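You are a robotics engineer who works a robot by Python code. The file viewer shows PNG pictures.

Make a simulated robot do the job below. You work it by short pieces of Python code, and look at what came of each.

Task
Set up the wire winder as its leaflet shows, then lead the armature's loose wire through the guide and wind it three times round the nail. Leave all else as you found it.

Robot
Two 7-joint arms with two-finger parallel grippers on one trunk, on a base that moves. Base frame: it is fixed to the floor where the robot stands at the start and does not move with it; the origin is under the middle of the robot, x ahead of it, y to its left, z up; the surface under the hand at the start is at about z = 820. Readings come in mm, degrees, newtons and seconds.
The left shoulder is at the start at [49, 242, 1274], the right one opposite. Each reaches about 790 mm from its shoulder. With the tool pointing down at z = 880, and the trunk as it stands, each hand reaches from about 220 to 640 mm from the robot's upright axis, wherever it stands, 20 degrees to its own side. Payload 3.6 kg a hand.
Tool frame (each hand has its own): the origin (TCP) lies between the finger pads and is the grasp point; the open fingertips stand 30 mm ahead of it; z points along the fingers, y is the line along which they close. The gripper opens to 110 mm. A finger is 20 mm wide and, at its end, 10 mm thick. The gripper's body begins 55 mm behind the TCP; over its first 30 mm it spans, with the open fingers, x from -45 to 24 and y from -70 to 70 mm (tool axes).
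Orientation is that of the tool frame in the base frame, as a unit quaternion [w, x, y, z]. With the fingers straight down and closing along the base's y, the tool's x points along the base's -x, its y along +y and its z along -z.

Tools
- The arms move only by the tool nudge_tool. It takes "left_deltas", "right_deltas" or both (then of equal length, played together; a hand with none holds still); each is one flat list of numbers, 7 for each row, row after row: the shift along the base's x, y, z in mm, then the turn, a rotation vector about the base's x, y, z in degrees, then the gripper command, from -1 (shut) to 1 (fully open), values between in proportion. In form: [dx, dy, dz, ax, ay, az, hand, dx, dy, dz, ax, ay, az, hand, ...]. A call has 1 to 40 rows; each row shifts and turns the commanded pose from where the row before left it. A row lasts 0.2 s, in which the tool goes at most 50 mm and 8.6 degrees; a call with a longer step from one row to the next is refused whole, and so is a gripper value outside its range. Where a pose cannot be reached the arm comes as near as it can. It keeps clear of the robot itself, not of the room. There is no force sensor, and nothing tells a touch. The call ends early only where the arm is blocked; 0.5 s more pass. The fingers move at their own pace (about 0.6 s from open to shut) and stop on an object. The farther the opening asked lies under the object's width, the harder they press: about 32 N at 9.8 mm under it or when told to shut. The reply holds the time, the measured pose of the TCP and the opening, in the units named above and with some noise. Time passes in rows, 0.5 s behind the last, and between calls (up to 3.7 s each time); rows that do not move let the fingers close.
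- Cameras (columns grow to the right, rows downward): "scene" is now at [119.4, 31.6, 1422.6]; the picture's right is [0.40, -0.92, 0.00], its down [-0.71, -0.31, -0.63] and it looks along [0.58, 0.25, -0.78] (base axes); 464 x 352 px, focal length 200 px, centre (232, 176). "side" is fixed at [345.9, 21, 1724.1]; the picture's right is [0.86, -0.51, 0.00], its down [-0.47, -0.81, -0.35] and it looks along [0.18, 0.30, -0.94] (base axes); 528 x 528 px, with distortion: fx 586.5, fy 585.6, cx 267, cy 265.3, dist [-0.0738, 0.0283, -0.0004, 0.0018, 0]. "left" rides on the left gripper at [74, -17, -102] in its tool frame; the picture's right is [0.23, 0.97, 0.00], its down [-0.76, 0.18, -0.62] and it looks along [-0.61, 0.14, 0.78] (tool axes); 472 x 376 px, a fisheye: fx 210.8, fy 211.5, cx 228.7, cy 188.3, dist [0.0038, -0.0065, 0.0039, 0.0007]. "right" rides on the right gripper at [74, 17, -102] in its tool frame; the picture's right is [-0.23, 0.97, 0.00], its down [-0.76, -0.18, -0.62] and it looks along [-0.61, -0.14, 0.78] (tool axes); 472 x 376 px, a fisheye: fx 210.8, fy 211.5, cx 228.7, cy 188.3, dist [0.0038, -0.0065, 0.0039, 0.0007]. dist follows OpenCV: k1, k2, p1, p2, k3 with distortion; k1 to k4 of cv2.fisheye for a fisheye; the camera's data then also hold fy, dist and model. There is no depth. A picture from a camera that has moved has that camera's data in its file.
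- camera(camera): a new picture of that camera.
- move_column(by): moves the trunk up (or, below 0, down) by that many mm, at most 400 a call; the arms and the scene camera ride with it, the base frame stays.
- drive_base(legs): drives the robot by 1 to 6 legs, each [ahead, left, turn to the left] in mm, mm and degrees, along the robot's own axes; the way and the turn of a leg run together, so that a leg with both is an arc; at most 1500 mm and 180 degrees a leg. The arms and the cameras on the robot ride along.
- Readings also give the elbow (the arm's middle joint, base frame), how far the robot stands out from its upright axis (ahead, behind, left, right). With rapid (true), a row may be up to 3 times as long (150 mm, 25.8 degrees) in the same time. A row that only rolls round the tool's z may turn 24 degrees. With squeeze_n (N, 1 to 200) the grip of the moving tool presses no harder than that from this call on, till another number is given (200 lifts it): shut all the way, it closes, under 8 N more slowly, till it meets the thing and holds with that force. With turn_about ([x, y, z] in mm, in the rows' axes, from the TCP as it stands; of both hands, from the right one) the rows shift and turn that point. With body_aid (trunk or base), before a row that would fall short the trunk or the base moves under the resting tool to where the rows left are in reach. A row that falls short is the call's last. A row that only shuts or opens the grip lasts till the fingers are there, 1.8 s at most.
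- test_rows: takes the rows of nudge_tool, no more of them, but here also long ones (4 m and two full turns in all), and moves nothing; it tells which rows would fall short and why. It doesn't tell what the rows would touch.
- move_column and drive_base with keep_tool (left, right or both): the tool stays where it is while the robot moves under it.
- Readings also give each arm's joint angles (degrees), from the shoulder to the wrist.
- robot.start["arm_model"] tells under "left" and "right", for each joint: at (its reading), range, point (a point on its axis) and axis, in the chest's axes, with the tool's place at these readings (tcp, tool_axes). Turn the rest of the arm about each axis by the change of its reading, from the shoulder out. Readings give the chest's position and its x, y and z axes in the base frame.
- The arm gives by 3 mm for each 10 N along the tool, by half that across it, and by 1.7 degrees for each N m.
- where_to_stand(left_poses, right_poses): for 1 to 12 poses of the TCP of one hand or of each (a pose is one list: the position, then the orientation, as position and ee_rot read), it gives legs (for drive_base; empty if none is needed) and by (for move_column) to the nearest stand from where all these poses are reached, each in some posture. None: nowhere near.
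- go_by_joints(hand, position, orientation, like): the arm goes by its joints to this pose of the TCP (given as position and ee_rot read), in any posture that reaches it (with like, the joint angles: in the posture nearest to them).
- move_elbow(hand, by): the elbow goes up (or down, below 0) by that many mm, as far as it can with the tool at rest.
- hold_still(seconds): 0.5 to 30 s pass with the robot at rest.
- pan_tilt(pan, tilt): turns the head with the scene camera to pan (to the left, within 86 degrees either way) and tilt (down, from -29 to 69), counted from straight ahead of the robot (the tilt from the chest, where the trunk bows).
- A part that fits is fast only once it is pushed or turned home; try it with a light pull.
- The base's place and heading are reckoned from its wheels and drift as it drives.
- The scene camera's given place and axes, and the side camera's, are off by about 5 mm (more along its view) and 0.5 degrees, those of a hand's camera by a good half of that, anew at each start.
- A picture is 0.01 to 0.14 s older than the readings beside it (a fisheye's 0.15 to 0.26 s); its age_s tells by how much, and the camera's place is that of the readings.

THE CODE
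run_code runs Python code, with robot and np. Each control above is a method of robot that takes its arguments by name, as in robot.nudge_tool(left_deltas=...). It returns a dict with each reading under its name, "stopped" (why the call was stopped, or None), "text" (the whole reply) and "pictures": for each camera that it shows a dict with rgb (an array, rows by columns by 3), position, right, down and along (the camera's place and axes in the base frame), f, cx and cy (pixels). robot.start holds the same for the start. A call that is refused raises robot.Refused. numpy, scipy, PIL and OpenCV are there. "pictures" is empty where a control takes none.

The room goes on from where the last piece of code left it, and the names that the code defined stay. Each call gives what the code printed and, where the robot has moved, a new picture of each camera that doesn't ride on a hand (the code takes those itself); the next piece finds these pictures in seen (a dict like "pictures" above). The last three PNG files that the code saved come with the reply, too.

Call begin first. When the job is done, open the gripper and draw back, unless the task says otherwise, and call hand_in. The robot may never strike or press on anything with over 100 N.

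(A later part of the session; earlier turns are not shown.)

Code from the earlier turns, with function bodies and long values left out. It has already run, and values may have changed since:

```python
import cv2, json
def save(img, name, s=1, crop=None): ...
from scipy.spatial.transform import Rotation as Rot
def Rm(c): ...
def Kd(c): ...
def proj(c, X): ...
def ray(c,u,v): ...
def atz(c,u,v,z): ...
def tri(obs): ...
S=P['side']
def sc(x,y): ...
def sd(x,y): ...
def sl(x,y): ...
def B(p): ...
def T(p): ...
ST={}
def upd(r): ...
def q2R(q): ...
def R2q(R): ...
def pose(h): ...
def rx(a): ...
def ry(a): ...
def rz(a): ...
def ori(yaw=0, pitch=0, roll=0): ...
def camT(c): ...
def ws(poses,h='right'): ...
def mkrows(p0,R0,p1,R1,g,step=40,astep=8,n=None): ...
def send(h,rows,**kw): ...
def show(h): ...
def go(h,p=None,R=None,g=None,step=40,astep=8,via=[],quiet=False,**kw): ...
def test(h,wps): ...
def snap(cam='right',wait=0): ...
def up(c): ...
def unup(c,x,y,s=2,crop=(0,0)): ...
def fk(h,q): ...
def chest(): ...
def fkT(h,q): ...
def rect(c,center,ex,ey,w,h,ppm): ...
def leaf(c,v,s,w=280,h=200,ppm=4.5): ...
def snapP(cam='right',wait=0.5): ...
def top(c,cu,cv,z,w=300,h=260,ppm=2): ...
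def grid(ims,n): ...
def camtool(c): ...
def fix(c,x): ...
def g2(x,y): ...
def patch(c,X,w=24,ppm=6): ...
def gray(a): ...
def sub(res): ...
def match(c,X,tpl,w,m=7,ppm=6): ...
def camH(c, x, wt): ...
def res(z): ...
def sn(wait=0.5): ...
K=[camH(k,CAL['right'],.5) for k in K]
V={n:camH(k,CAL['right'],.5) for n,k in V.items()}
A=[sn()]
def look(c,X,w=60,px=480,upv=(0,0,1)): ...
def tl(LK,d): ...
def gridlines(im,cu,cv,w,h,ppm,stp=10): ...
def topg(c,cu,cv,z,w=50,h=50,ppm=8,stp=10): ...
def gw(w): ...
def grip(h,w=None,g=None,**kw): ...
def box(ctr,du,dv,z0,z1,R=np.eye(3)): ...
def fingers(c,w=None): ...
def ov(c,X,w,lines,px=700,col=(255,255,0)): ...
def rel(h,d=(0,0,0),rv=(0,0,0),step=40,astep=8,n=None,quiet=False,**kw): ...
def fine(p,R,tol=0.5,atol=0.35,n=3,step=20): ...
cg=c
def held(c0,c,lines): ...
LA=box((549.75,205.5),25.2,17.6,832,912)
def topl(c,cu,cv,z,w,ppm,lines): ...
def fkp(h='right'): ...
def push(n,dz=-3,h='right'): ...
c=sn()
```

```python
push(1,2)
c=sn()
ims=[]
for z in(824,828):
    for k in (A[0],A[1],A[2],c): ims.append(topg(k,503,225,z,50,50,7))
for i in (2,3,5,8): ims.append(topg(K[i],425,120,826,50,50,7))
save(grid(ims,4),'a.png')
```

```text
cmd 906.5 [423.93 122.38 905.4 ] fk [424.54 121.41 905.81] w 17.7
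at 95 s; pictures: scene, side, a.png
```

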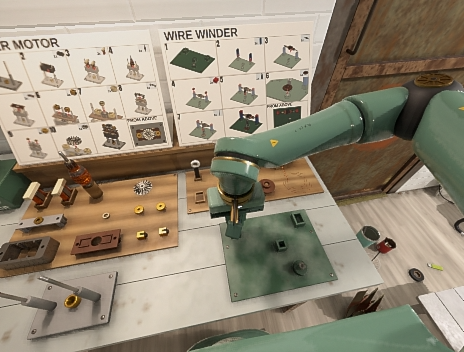

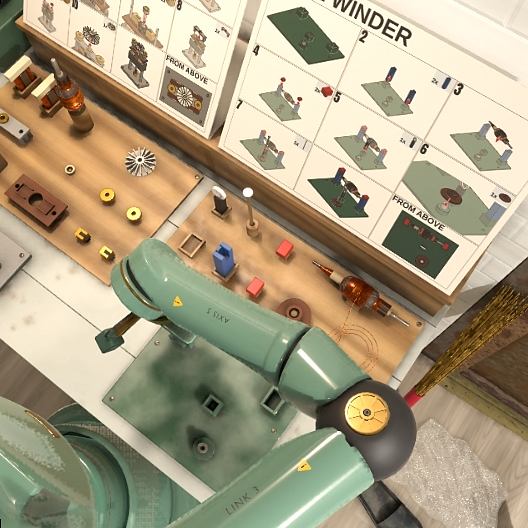

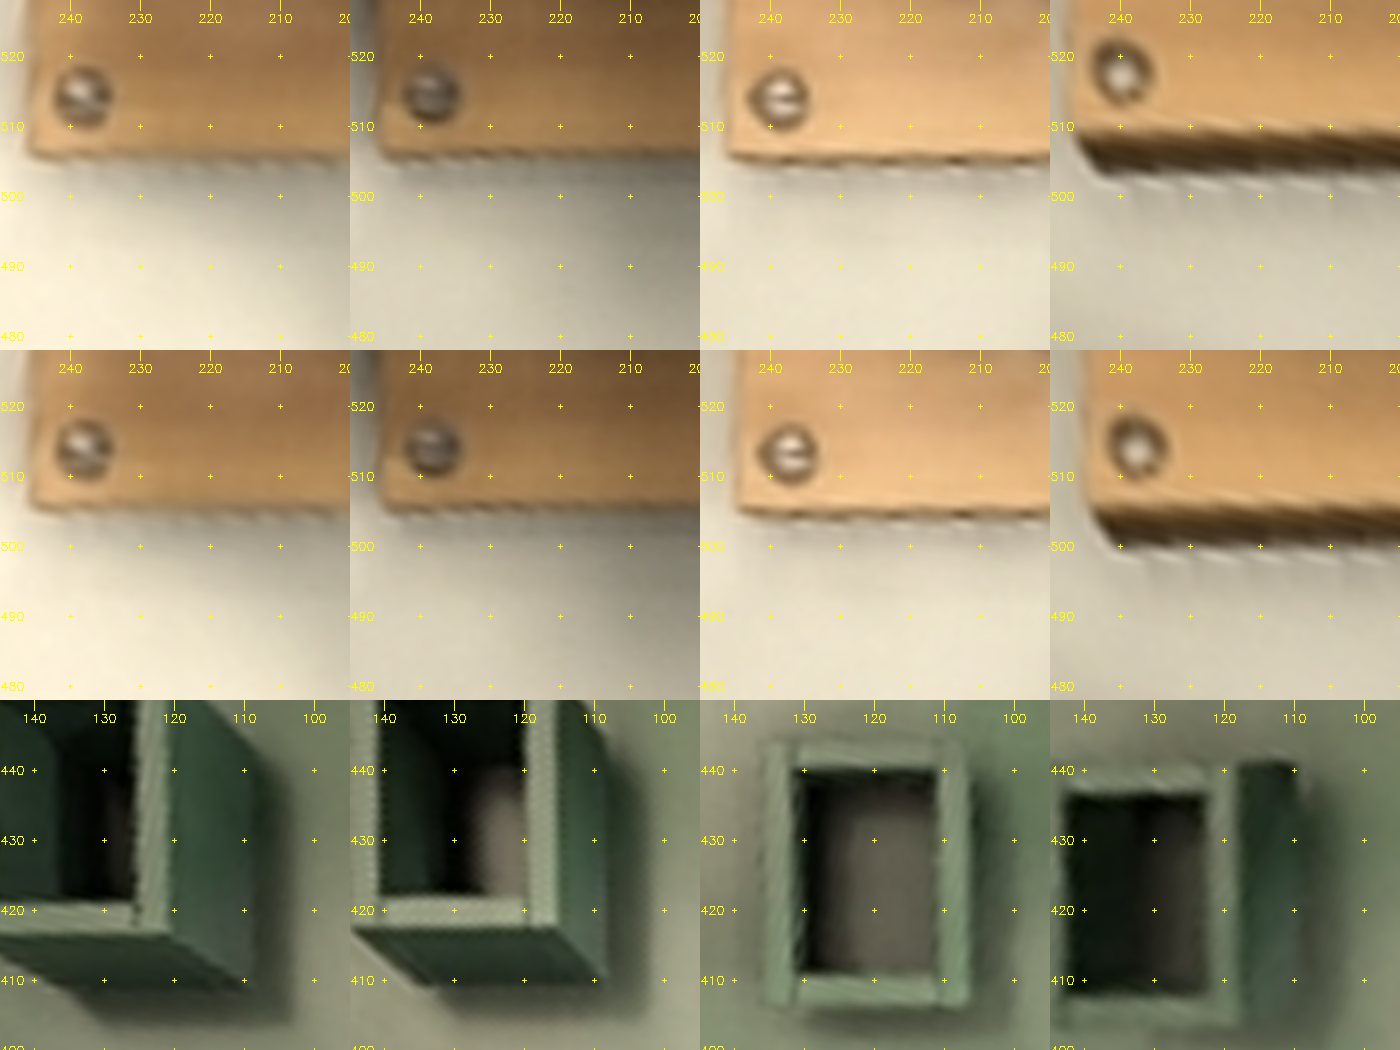

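```python
push(5,-3)
c=sn(); im1=ov(c,c['tp2']-[0,0,25],90,held(cg,c,LA),600)
push(4,3); push(2,1.5)
c=sn(); save(np.hstack([im1,ov(c,c['tp2']-[0,0,25],90,held(cg,c,LA),600)]),'a.png')
```

```text
cmd 902.3 [424.03 121.58 902.3 ] fk [424.66 121.33 903.16] w 17.7
cmd 899.3 [423.88 122.51 901.2 ] fk [423.86 121.1  901.84] w 17.7
cmd 896.3 [423.88 122.51 901.1 ] fk [424.13 121.22 902.07] w 17.7
cmd 893.3 [423.79 122.55 901.1 ] fk [423.6  121.79 902.04] w 17.7
cmd 890.3 [423.59 123.62 897.9 ] fk [423.37 121.17 898.19] w 18.0
cmd 900.9 [423.7  123.89 897.9 ] fk [423.53 122.04 898.37] w 17.7
cmd 903.9 [423.8  123.85 898.  ] fk [422.6  122.84 898.8 ] w 17.7
cmd 906.9 [423.3  122.43 898.9 ] fk [423.46 123.1  899.66] w 17.7
cmd 909.9 [424.59 122.65 901.  ] fk [423.04 123.01 902.53] w 17.7
cmd 902.5 [423.54 122.98 903.3 ] fk [423.26 122.88 904.12] w 17.7
cmd 904.0 [423.26 123.86 904.8 ] fk [422.74 123.25 905.78] w 17.7
at 104 s; pictures: scene, side, a.png
```

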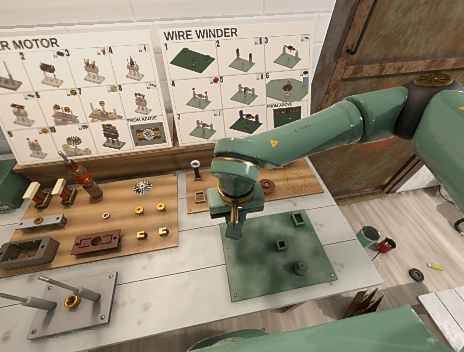

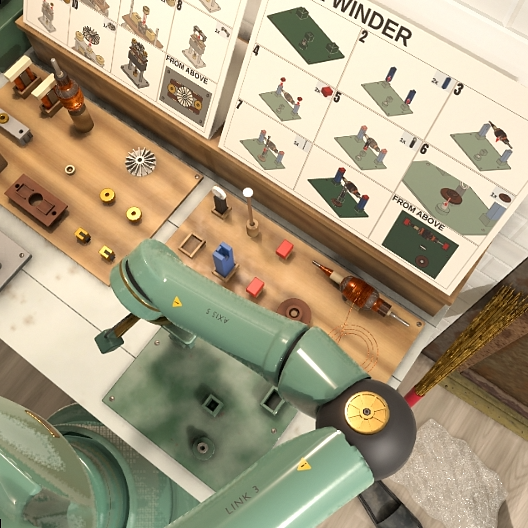

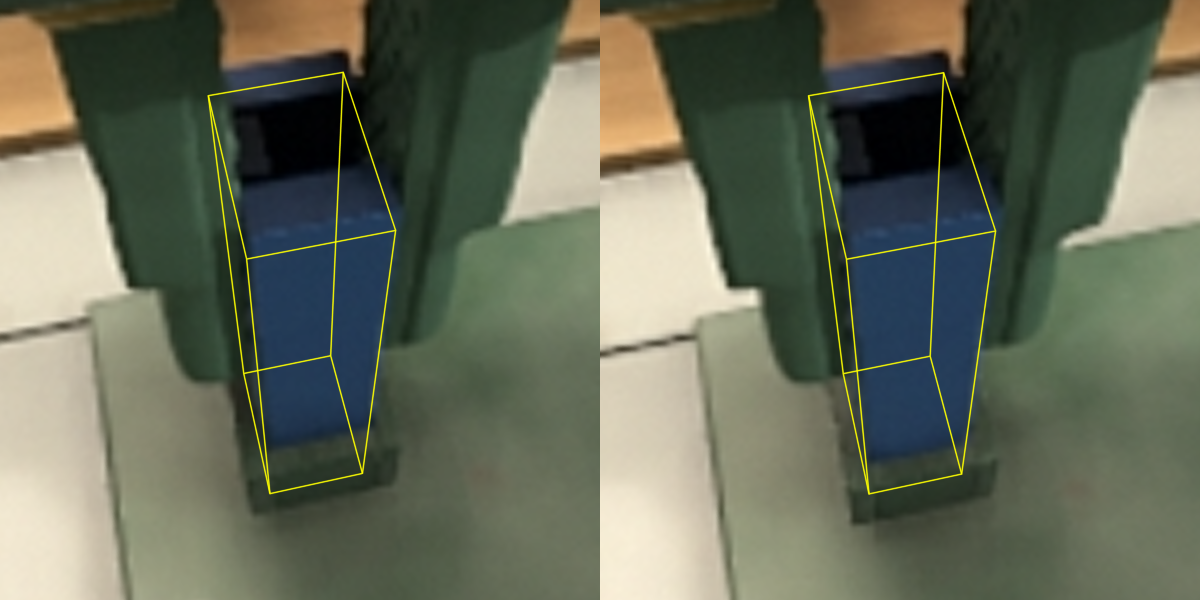

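```python
push(3,-3)
grip('right',48)
rel('right',(0,0,70),step=25)
c=sn(); im1=ov(c,(424,122,880),110,box((424,122.5),25.2,17.6,850,910),600)
go('right',(549.6,135.5,965),ori(0),via=[((500,135,980),ori(0))])
c=sn(); print(c['tp2'])
save(np.hstack([im1,ov(c,(549.3,135.5,900),90,box((549.75,135.4),25.2,17.6,832,912),600)]),'a.png')
```

```text
cmd 901.8 [425.03 122.14 902.3 ] fk [423.44 122.89 902.99] w 17.7
cmd 898.8 [423.71 122.37 898.3 ] fk [422.52 123.09 899.39] w 17.7
cmd 895.8 [423.62 122.41 898.  ] fk [422.77 122.63 899.13] w 17.7
width 47.7
right p [422.57 122.74 966.  ] yaw,pitch,roll [-0.06  0.38  0.16] w 47.7 j [104.8, 24.7, -100.2, 119.9, -118.9, 96.7, -114.7]
right p [549.55 136.3  966.  ] yaw,pitch,roll [-0.06 -0.34  0.07] w 47.7 j [104.2, 16.7, -101.4, 87.9, -113.3, 96.4, -139.2]
[548.97 135.4  966.08]
at 110 s; pictures: scene, side, a.png
```

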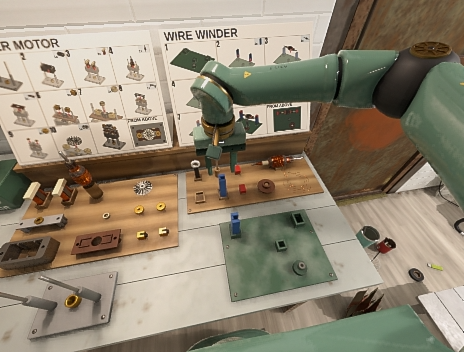

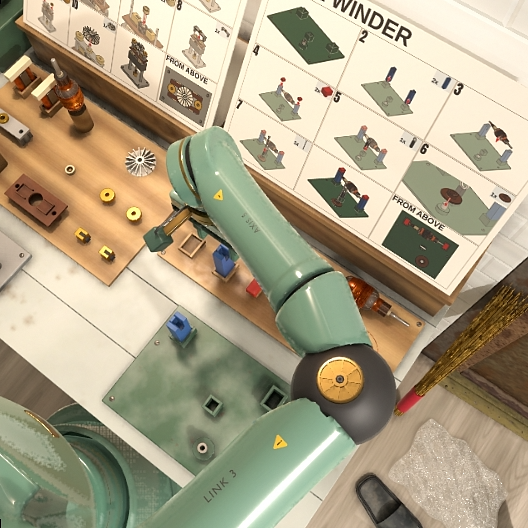

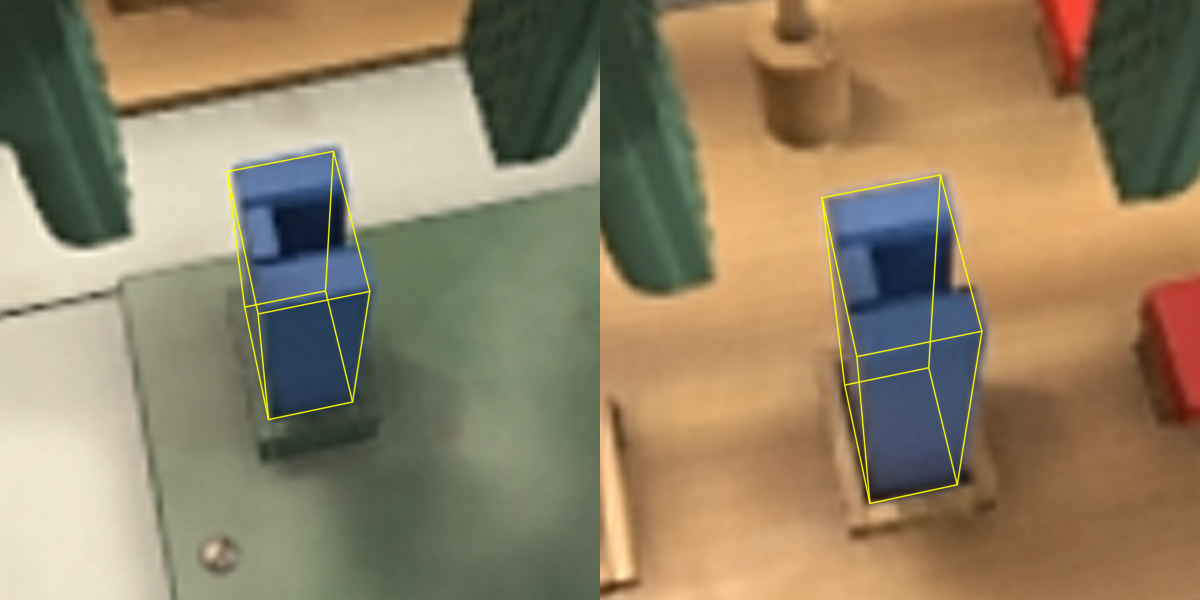

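```python
d=np.array([549.7,135.1,904])-c['tp2']; rv=Rot.from_matrix(ori(0)@c['tR2'].T).as_rotvec(degrees=True)
rel('right',d,rv*0.5,step=20)
grip('right',g=-1)
cg=sn(); print(cg['tp2']); LB=box((549.75,135.1),25.2,17.6,832,912)
rel('right',(0,0,20),step=8); rel('right',(0,0,60),step=25)
c=sn(); im1=ov(c,c['tp2']-[0,0,25],90,held(cg,c,LB),600)
go('right',(430,-40,990),ori(-60),via=[((470,100,990),ori(0))])
go('right',(425,-50,960),ori(-180),via=[((430,-45,990),ori(-150))])
c=sn(); print(c['tp2'])
save(np.hstack([im1,topl(c,424,-51,850,50,12,held(cg,c,LB)[:1])]),'a.png')
```

```text
right p [550.6  134.66 902.3 ] yaw,pitch,roll [-0.06 -0.22  0.05] w 47.7 j [97.7, 15.7, -104.0, 85.5, -116.4, 90.2, -136.8]
width 17.7
[550.62 135.85 903.41]
right p [549.89 137.35 924.  ] yaw,pitch,roll [-0.06 -0.25 -0.07] w 17.7 j [99.9, 15.9, -103.4, 86.4, -115.2, 92.0, -137.3]
right p [550.6  136.73 984.4 ] yaw,pitch,roll [-0.06 -0.22  0.05] w 17.7 j [106.7, 16.7, -101.6, 88.0, -111.4, 97.3, -139.8]
right p [429.14 -40.81 988.3 ] yaw,pitch,roll [-59.99   0.11   0.4 ] w 17.7 j [106.3, 57.2, -97.8, 129.8, -120.8, 104.0, -80.4]
right p [425.4  -50.19 962.1 ] yaw,pitch,roll [-179.94   -0.16   -0.2 ] w 17.7 j [88.0, 59.2, -82.8, 130.6, -132.2, 111.9, 34.1]
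[424.67 -50.23 961.85]
at 121 s; pictures: scene, side, a.png
```

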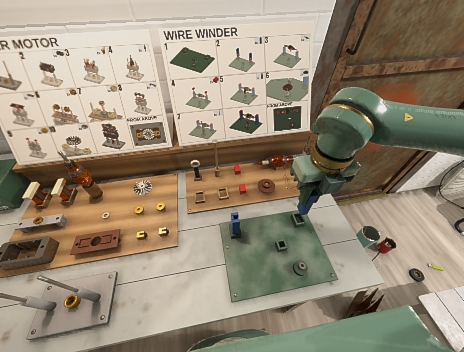

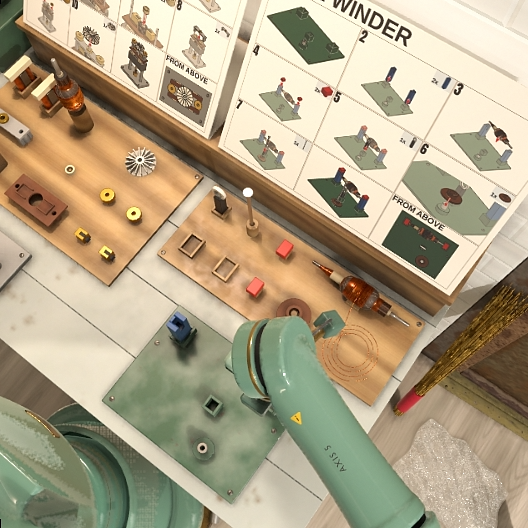

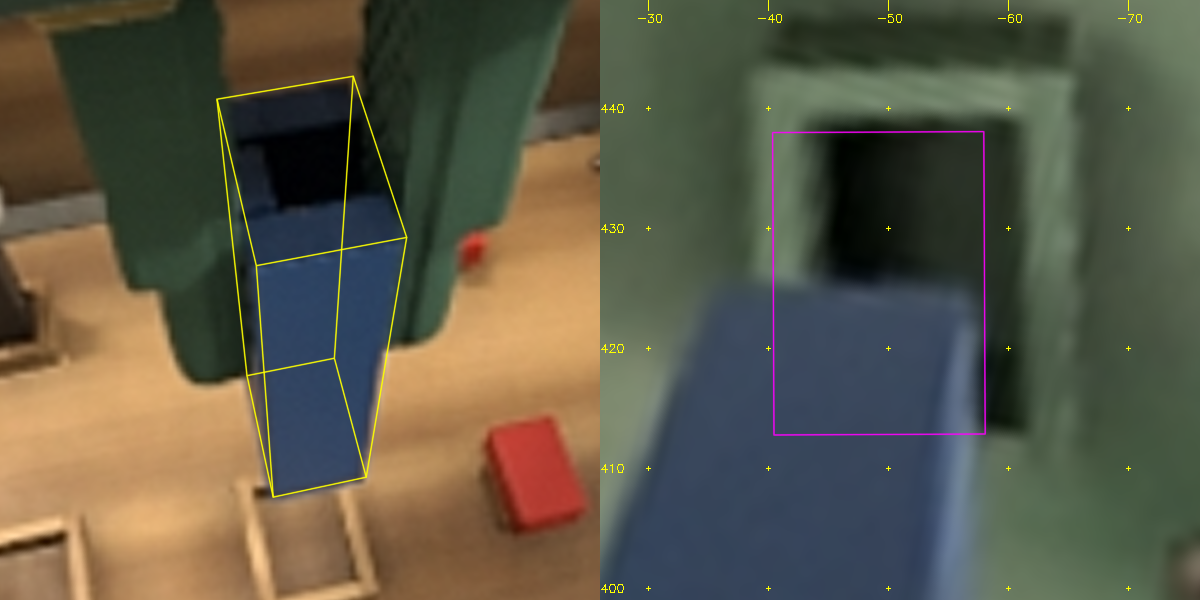

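```python
LB=box((549.75,135.75),25.2,17.6,832,912)
rel('right',(0.5,-2.1,-33),step=15)
c=sn(); print(c['tp2'])
save(np.hstack([topl(c,424,-51,850,50,12,[]),topl(c,424,-51,850,50,12,held(cg,c,LB)[:1])]),'a.png')
```

```text
right p [425.84 -52.22 924.9 ] yaw,pitch,roll [-179.72   -0.16   -0.2 ] w 17.7 j [83.4, 59.2, -84.8, 129.3, -135.5, 107.4, 35.2]
[425.4  -52.06 926.47]
at 123 s; pictures: scene, side, a.png
```

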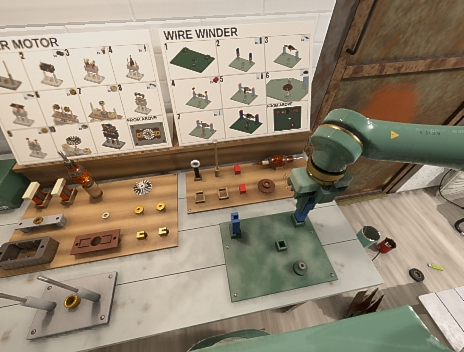

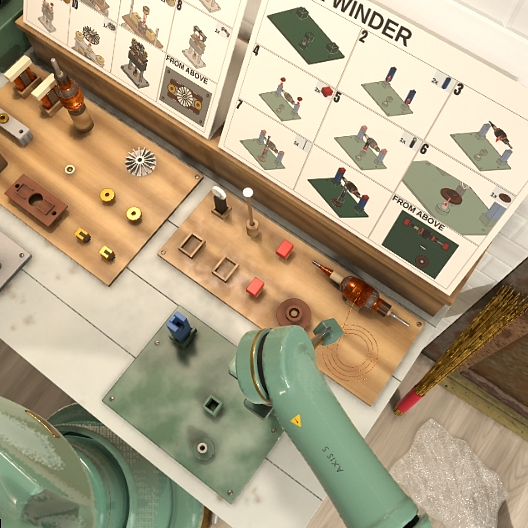

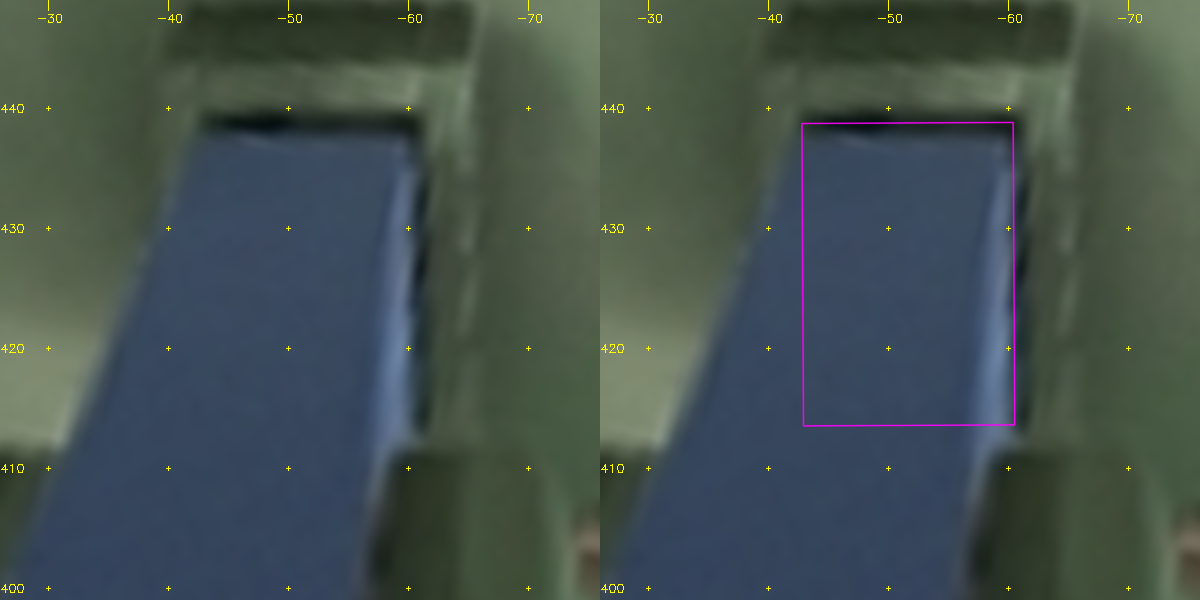

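```python
rel('right',(0.2,-0.4,0),n=1)
push(5,-4); push(4,-2.5)
c=sn(); print(c['tp2'])
save(ov(c,c['tp2']-[0,0,25],90,held(cg,c,LB),600),'a.png')
```

```text
right p [425.45 -51.62 927.1 ] yaw,pitch,roll [-179.72   -0.16   -0.2 ] w 17.7 j [83.5, 59.4, -84.7, 129.3, -135.4, 107.4, 35.0]
cmd 923.1 [425.62 -53.   924.2 ] fk [425.08 -52.55 924.25] w 17.7
cmd 919.1 [424.81 -52.87 919.4 ] fk [424.6  -52.25 920.55] w 17.7
cmd 915.1 [425.64 -51.16 915.4 ] fk [424.7  -52.53 916.67] w 17.7
cmd 911.1 [426.35 -51.79 912.4 ] fk [424.82 -52.37 912.9 ] w 17.7
cmd 907.1 [425.77 -51.87 908.2 ] fk [424.57 -51.85 909.17] w 17.7
cmd 905.7 [424.9  -52.15 905.  ] fk [424.59 -51.88 905.88] w 17.7
cmd 903.2 [425.09 -51.69 904.5 ] fk [424.32 -52.06 904.26] w 17.7
cmd 900.7 [425.46 -51.84 901.5 ] fk [423.99 -51.76 902.08] w 17.7
cmd 898.2 [425.41 -51.71 901.4 ] fk [424.94 -52.15 903.  ] w 17.7
[424.8  -51.71 901.8 ]
at 130 s; pictures: scene, side, a.png
```

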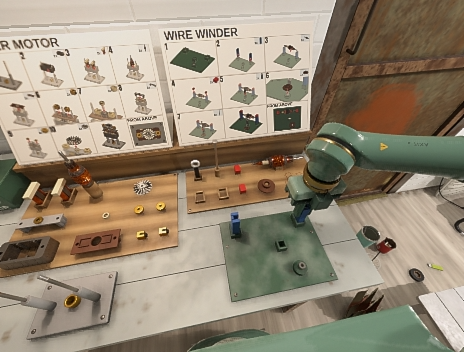

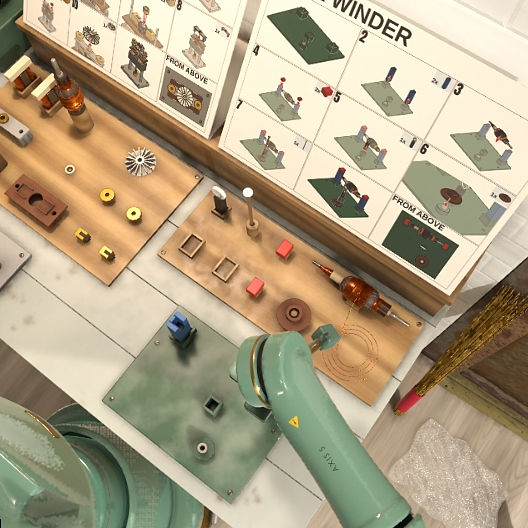

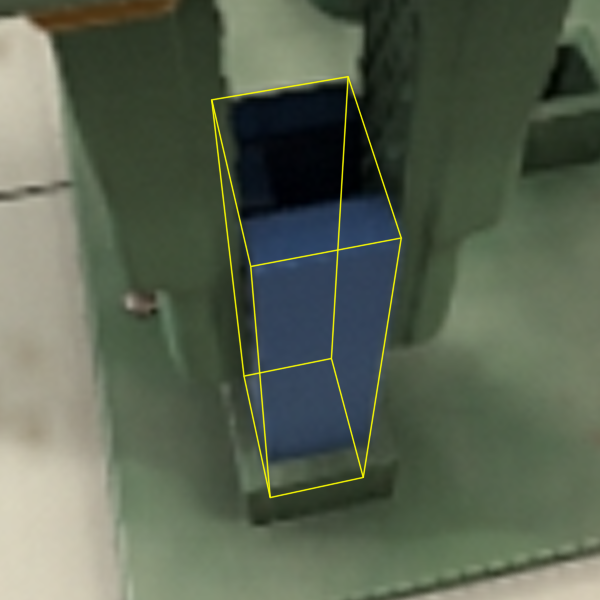

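```python
push(2,-2); rel('right',(0,0,6),n=2)
grip('right',60)
rel('right',(0,0,75),step=25)
Q=[sn()]
go('right',(425,35,990),ori(-180)); Q.append(sn())
go('right',(430,35,990),ori(-90)); Q.append(sn())
go('right',(470,35,990),ori(0)); Q.append(sn())
save(grid([topg(k,425,v,910,50,50,8) for v in(122,-52) for k in Q],4),'a.png')
grip('right',110)
go('right',(630,-70,960),ori(-5,15),via=[((560,-40,990),ori(-5,10))]); AR=[sn()]
go('right',(630,-20,930),ori(-5,15)); AR.append(sn())
go('right',(630,-125,930),ori(-15,15)); AR.append(sn())
save(grid([topg(k,635,-72,852,210,80,6) for k in AR],1),'b.png')
```

```text
cmd 899.4 [425.35 -51.58 901.4 ] fk [425.45 -51.84 902.88] w 17.7
cmd 897.4 [425.31 -51.67 901.4 ] fk [426.27 -51.99 901.38] w 17.7
right p [425.45 -51.62 901.5 ] yaw,pitch,roll [-179.83   -0.02   -0.11] w 17.7 j [80.0, 58.7, -86.0, 128.1, -138.1, 104.4, 36.3]
width 60.0
right p [425.05 -53.08 976.3 ] yaw,pitch,roll [-179.72   -0.2    -0.43] w 60.0 j [89.3, 59.8, -81.1, 130.5, -130.8, 113.7, 32.4]
right p [425.54  35.73 991.1 ] yaw,pitch,roll [179.59  -0.05   0.36] w 60.0 j [91.5, 41.9, -80.9, 127.4, -132.6, 119.6, 44.4]
right p [430.18  34.64 988.8 ] yaw,pitch,roll [-89.9    0.03   0.16] w 60.0 j [103.0, 42.6, -94.0, 126.7, -122.0, 105.6, -39.7]
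right p [469.78  34.84 991.4 ] yaw,pitch,roll [-0.06  0.22 -0.05] w 60.0 j [112.3, 39.2, -104.7, 117.6, -112.6, 95.6, -132.5]
width 110.0
right p [632.58 -69.32 959.3 ] yaw,pitch,roll [-5.07 14.69  0.26] w 110.0 j [106.9, 42.5, -107.9, 90.4, -119.3, 81.0, -148.4]
right p [630.14 -21.39 929.8 ] yaw,pitch,roll [-4.98 15.2  -0.3 ] w 110.0 j [103.3, 35.8, -108.1, 89.8, -122.9, 79.4, -140.0]
right p [ 630.19 -124.32  929.  ] yaw,pitch,roll [-15.15  14.75   0.04] w 110.0 j [104.0, 47.1, -109.3, 88.7, -121.5, 78.8, -142.5]
at 149 s; pictures: scene, side, a.png, b.png
```

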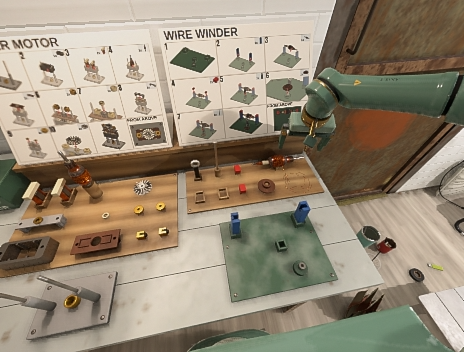

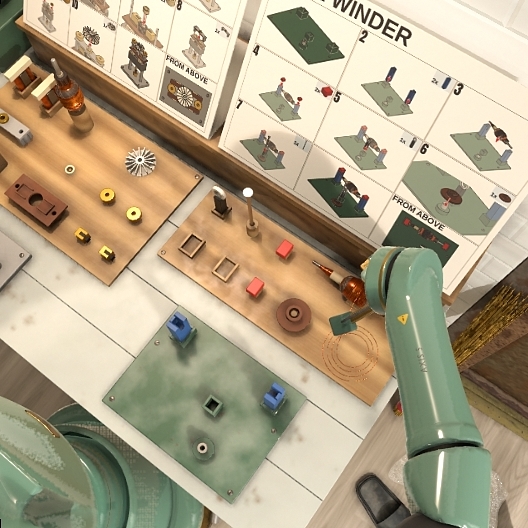

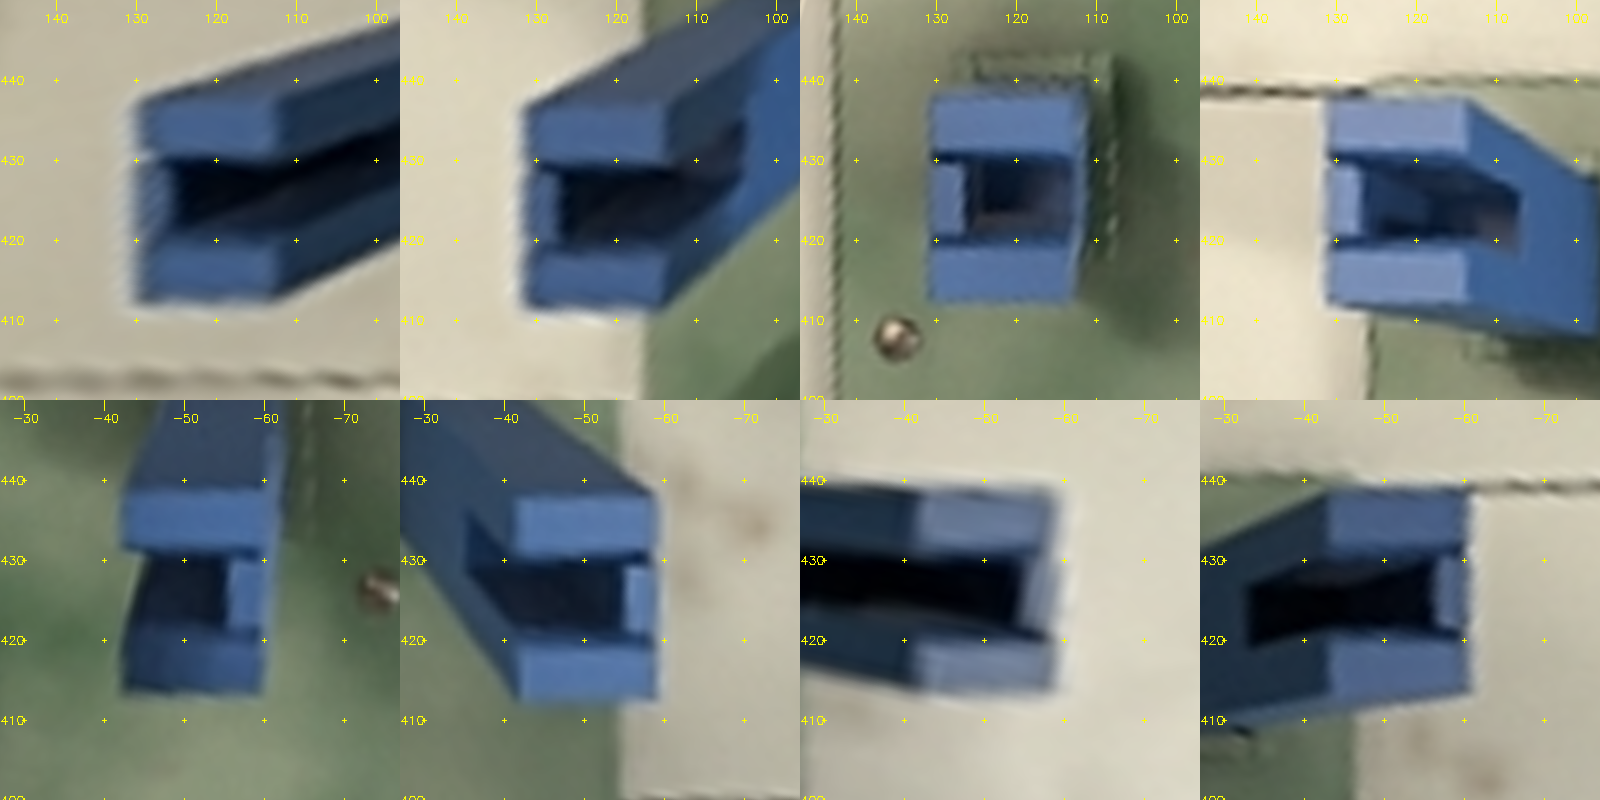

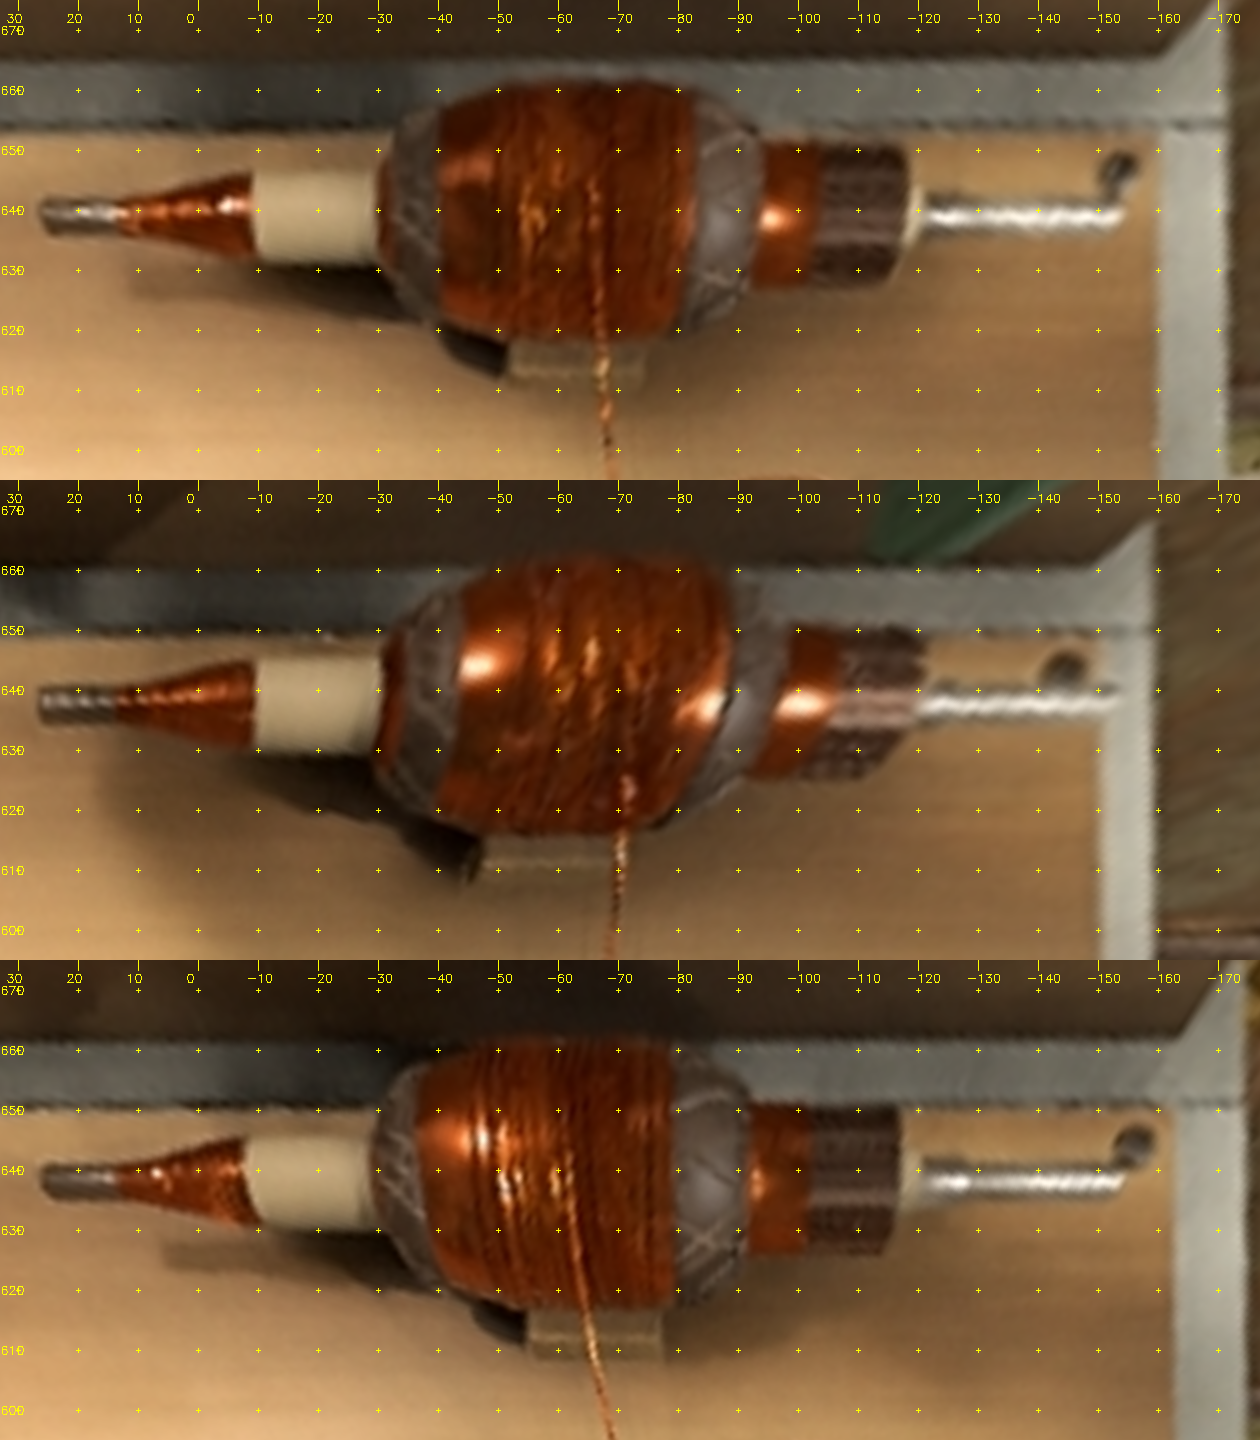

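```python
save(up(AR[2]),'a.png',2.5)
save(up(AR[1]),'b.png',2.5)
LK=[look(k,(625,-64,840),80,500) for k in [V['a'],V['b'],AR[0],AR[1],AR[2],Q[3]]]
save(grid([l[0] for l in LK],3),'c.png')
```

```text
at 149 s; pictures: a.png, b.png, c.png
```

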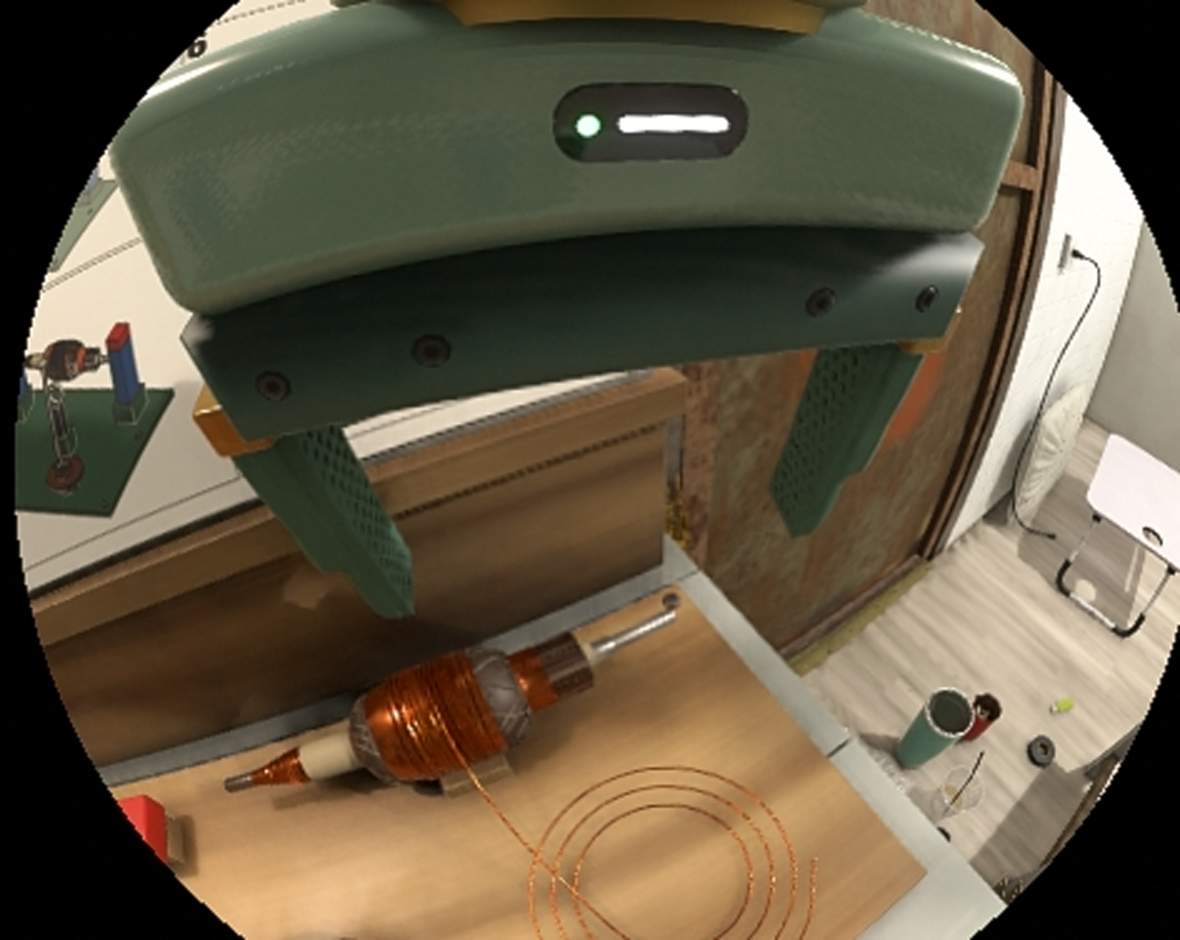

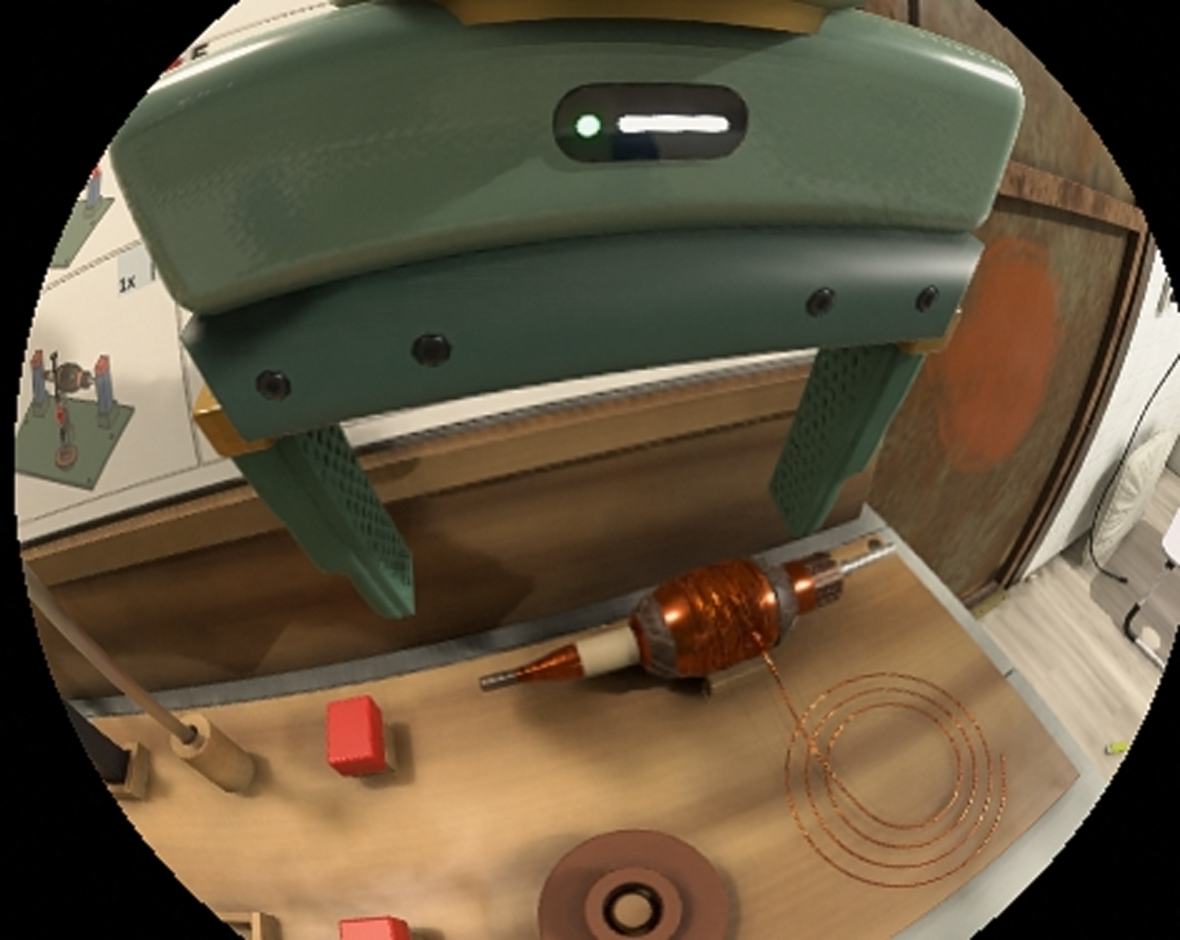

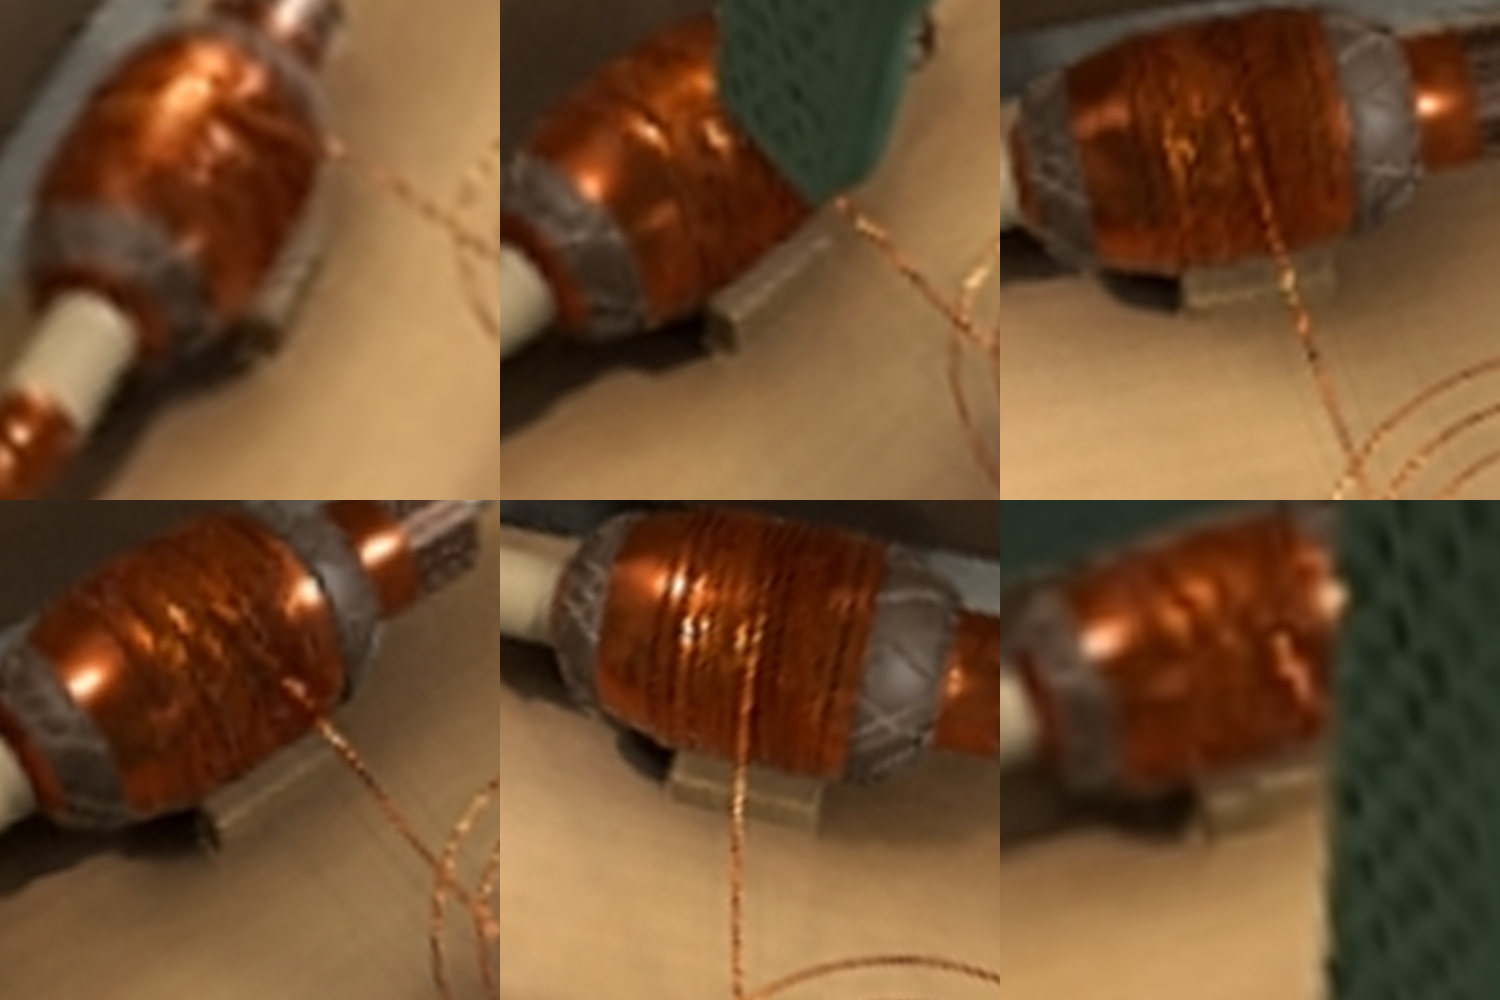

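```python
tl(LK,{'cr_topleft':[(1,233,318),(2,184,303),(3,217,322),(4,172,282)],'cr_topright':[(2,330,278),(4,322,305)]})
def U(c,x,y,s=2.5): return (c,*unup(c,x,y,s))
def lineuz(obs):
    A_=[];b=[]
    for c,u,v in obs:
        d=ray(c,u,v); n=np.array([d[2],-d[0]]); n/=np.linalg.norm(n); A_.append(n); b.append(n@c['position'][[0,2]])
    x=np.linalg.lstsq(np.array(A_),np.array(b),rcond=None)[0]; return x,np.array(A_)@x-b
# vertical profile strips at v=const for two guesses of u
for nm,k in [('Va',V['a']),('AR2',AR[2]),('AR1',AR[1]),('A1',A[1]),('Q3',Q[3])]: print(nm,k['position'])
ST_=camT(S)
ims=[]
for k,v in [(V['a'],190),(AR[1],-20),(A[1],300),(Q[3],160),(ST_,50)]:
    im=rect(k,(680,v,890),(0,-1,0),(0,0,-1),40,160,6).copy()
    for z in range(820,970,10):
        y=int((970-z)*6); cv2.line(im,(0,y),(10,y),(255,255,0),1); cv2.putText(im,str(z),(12,y+4),0,.4,(255,255,0),1)
    ims.append(im)
save(np.hstack(ims),'a.png'); print(ST_['position'])
```

```text
cr_topleft [618.17 -52.62 838.22] [array([ 0.3, -0.2]), array([-0.7, -0.4]), array([-0.2,  0. ]), array([0.8, 0.6])]
cr_topright [621.3  -76.84 831.85] [array([0. , 0.5]), array([-0.1, -0.5])]
Va [ 523.24  205.57 1109.61]
AR2 [ 541.34  -83.85 1009.77]
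AR1 [ 535.28    4.55 1009.4 ]
A1 [ 480.31  228.42 1067.98]
Q3 [ 397.14   50.52 1094.96]
[ 326.81 -115.25 1724.1 ]
at 149 s; pictures: a.png
```

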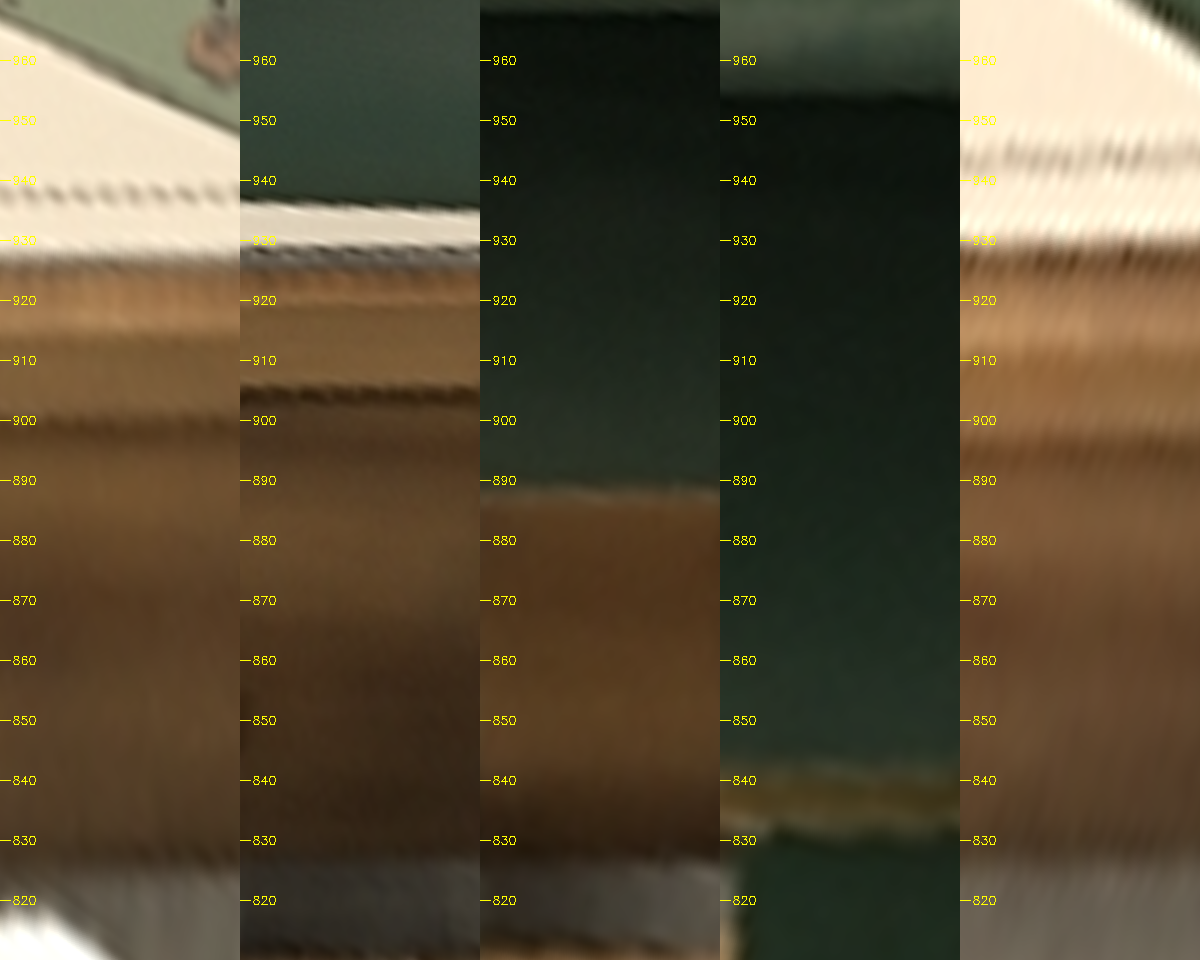

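```python
RA=ry(-21)@ori(90)
zA=RA[:,2]; axA=np.array([638.4,-106.5,852.])
go('right',(520,-90,1000),ori(-15,0),quiet=True)
grip('right',35)
go('right',(520,-90,1000),ori(-270),via=[(None,ori(-100)),(None,ori(-190))])
test('right',[(axA-90*zA,RA),(axA-19*zA,RA)])
go('right',axA-70*zA,RA,via=[(axA-110*zA,RA)])
c=sn(); print(c['tp2']); save(up(c),'a.png',2.5)
save(topg(c,635,-110,852,130,80,8),'b.png')
```

```text
width 34.9
right p [ 522.75  -89.57 1001.4 ] yaw,pitch,roll [89.43  0.06  0.32] w 34.9 j [91.0, 54.4, -77.9, 106.9, -133.2, 119.8, 101.5]
every row is in reach
right p [ 611.83 -106.36  917.2 ] yaw,pitch,roll [ 90.14  -0.69 -21.33] w 34.9 j [75.5, 51.8, -73.8, 98.9, -146.6, 89.9, 110.2]
[ 611.98 -105.72  916.95]
at 159 s; pictures: scene, side, a.png, b.png
```

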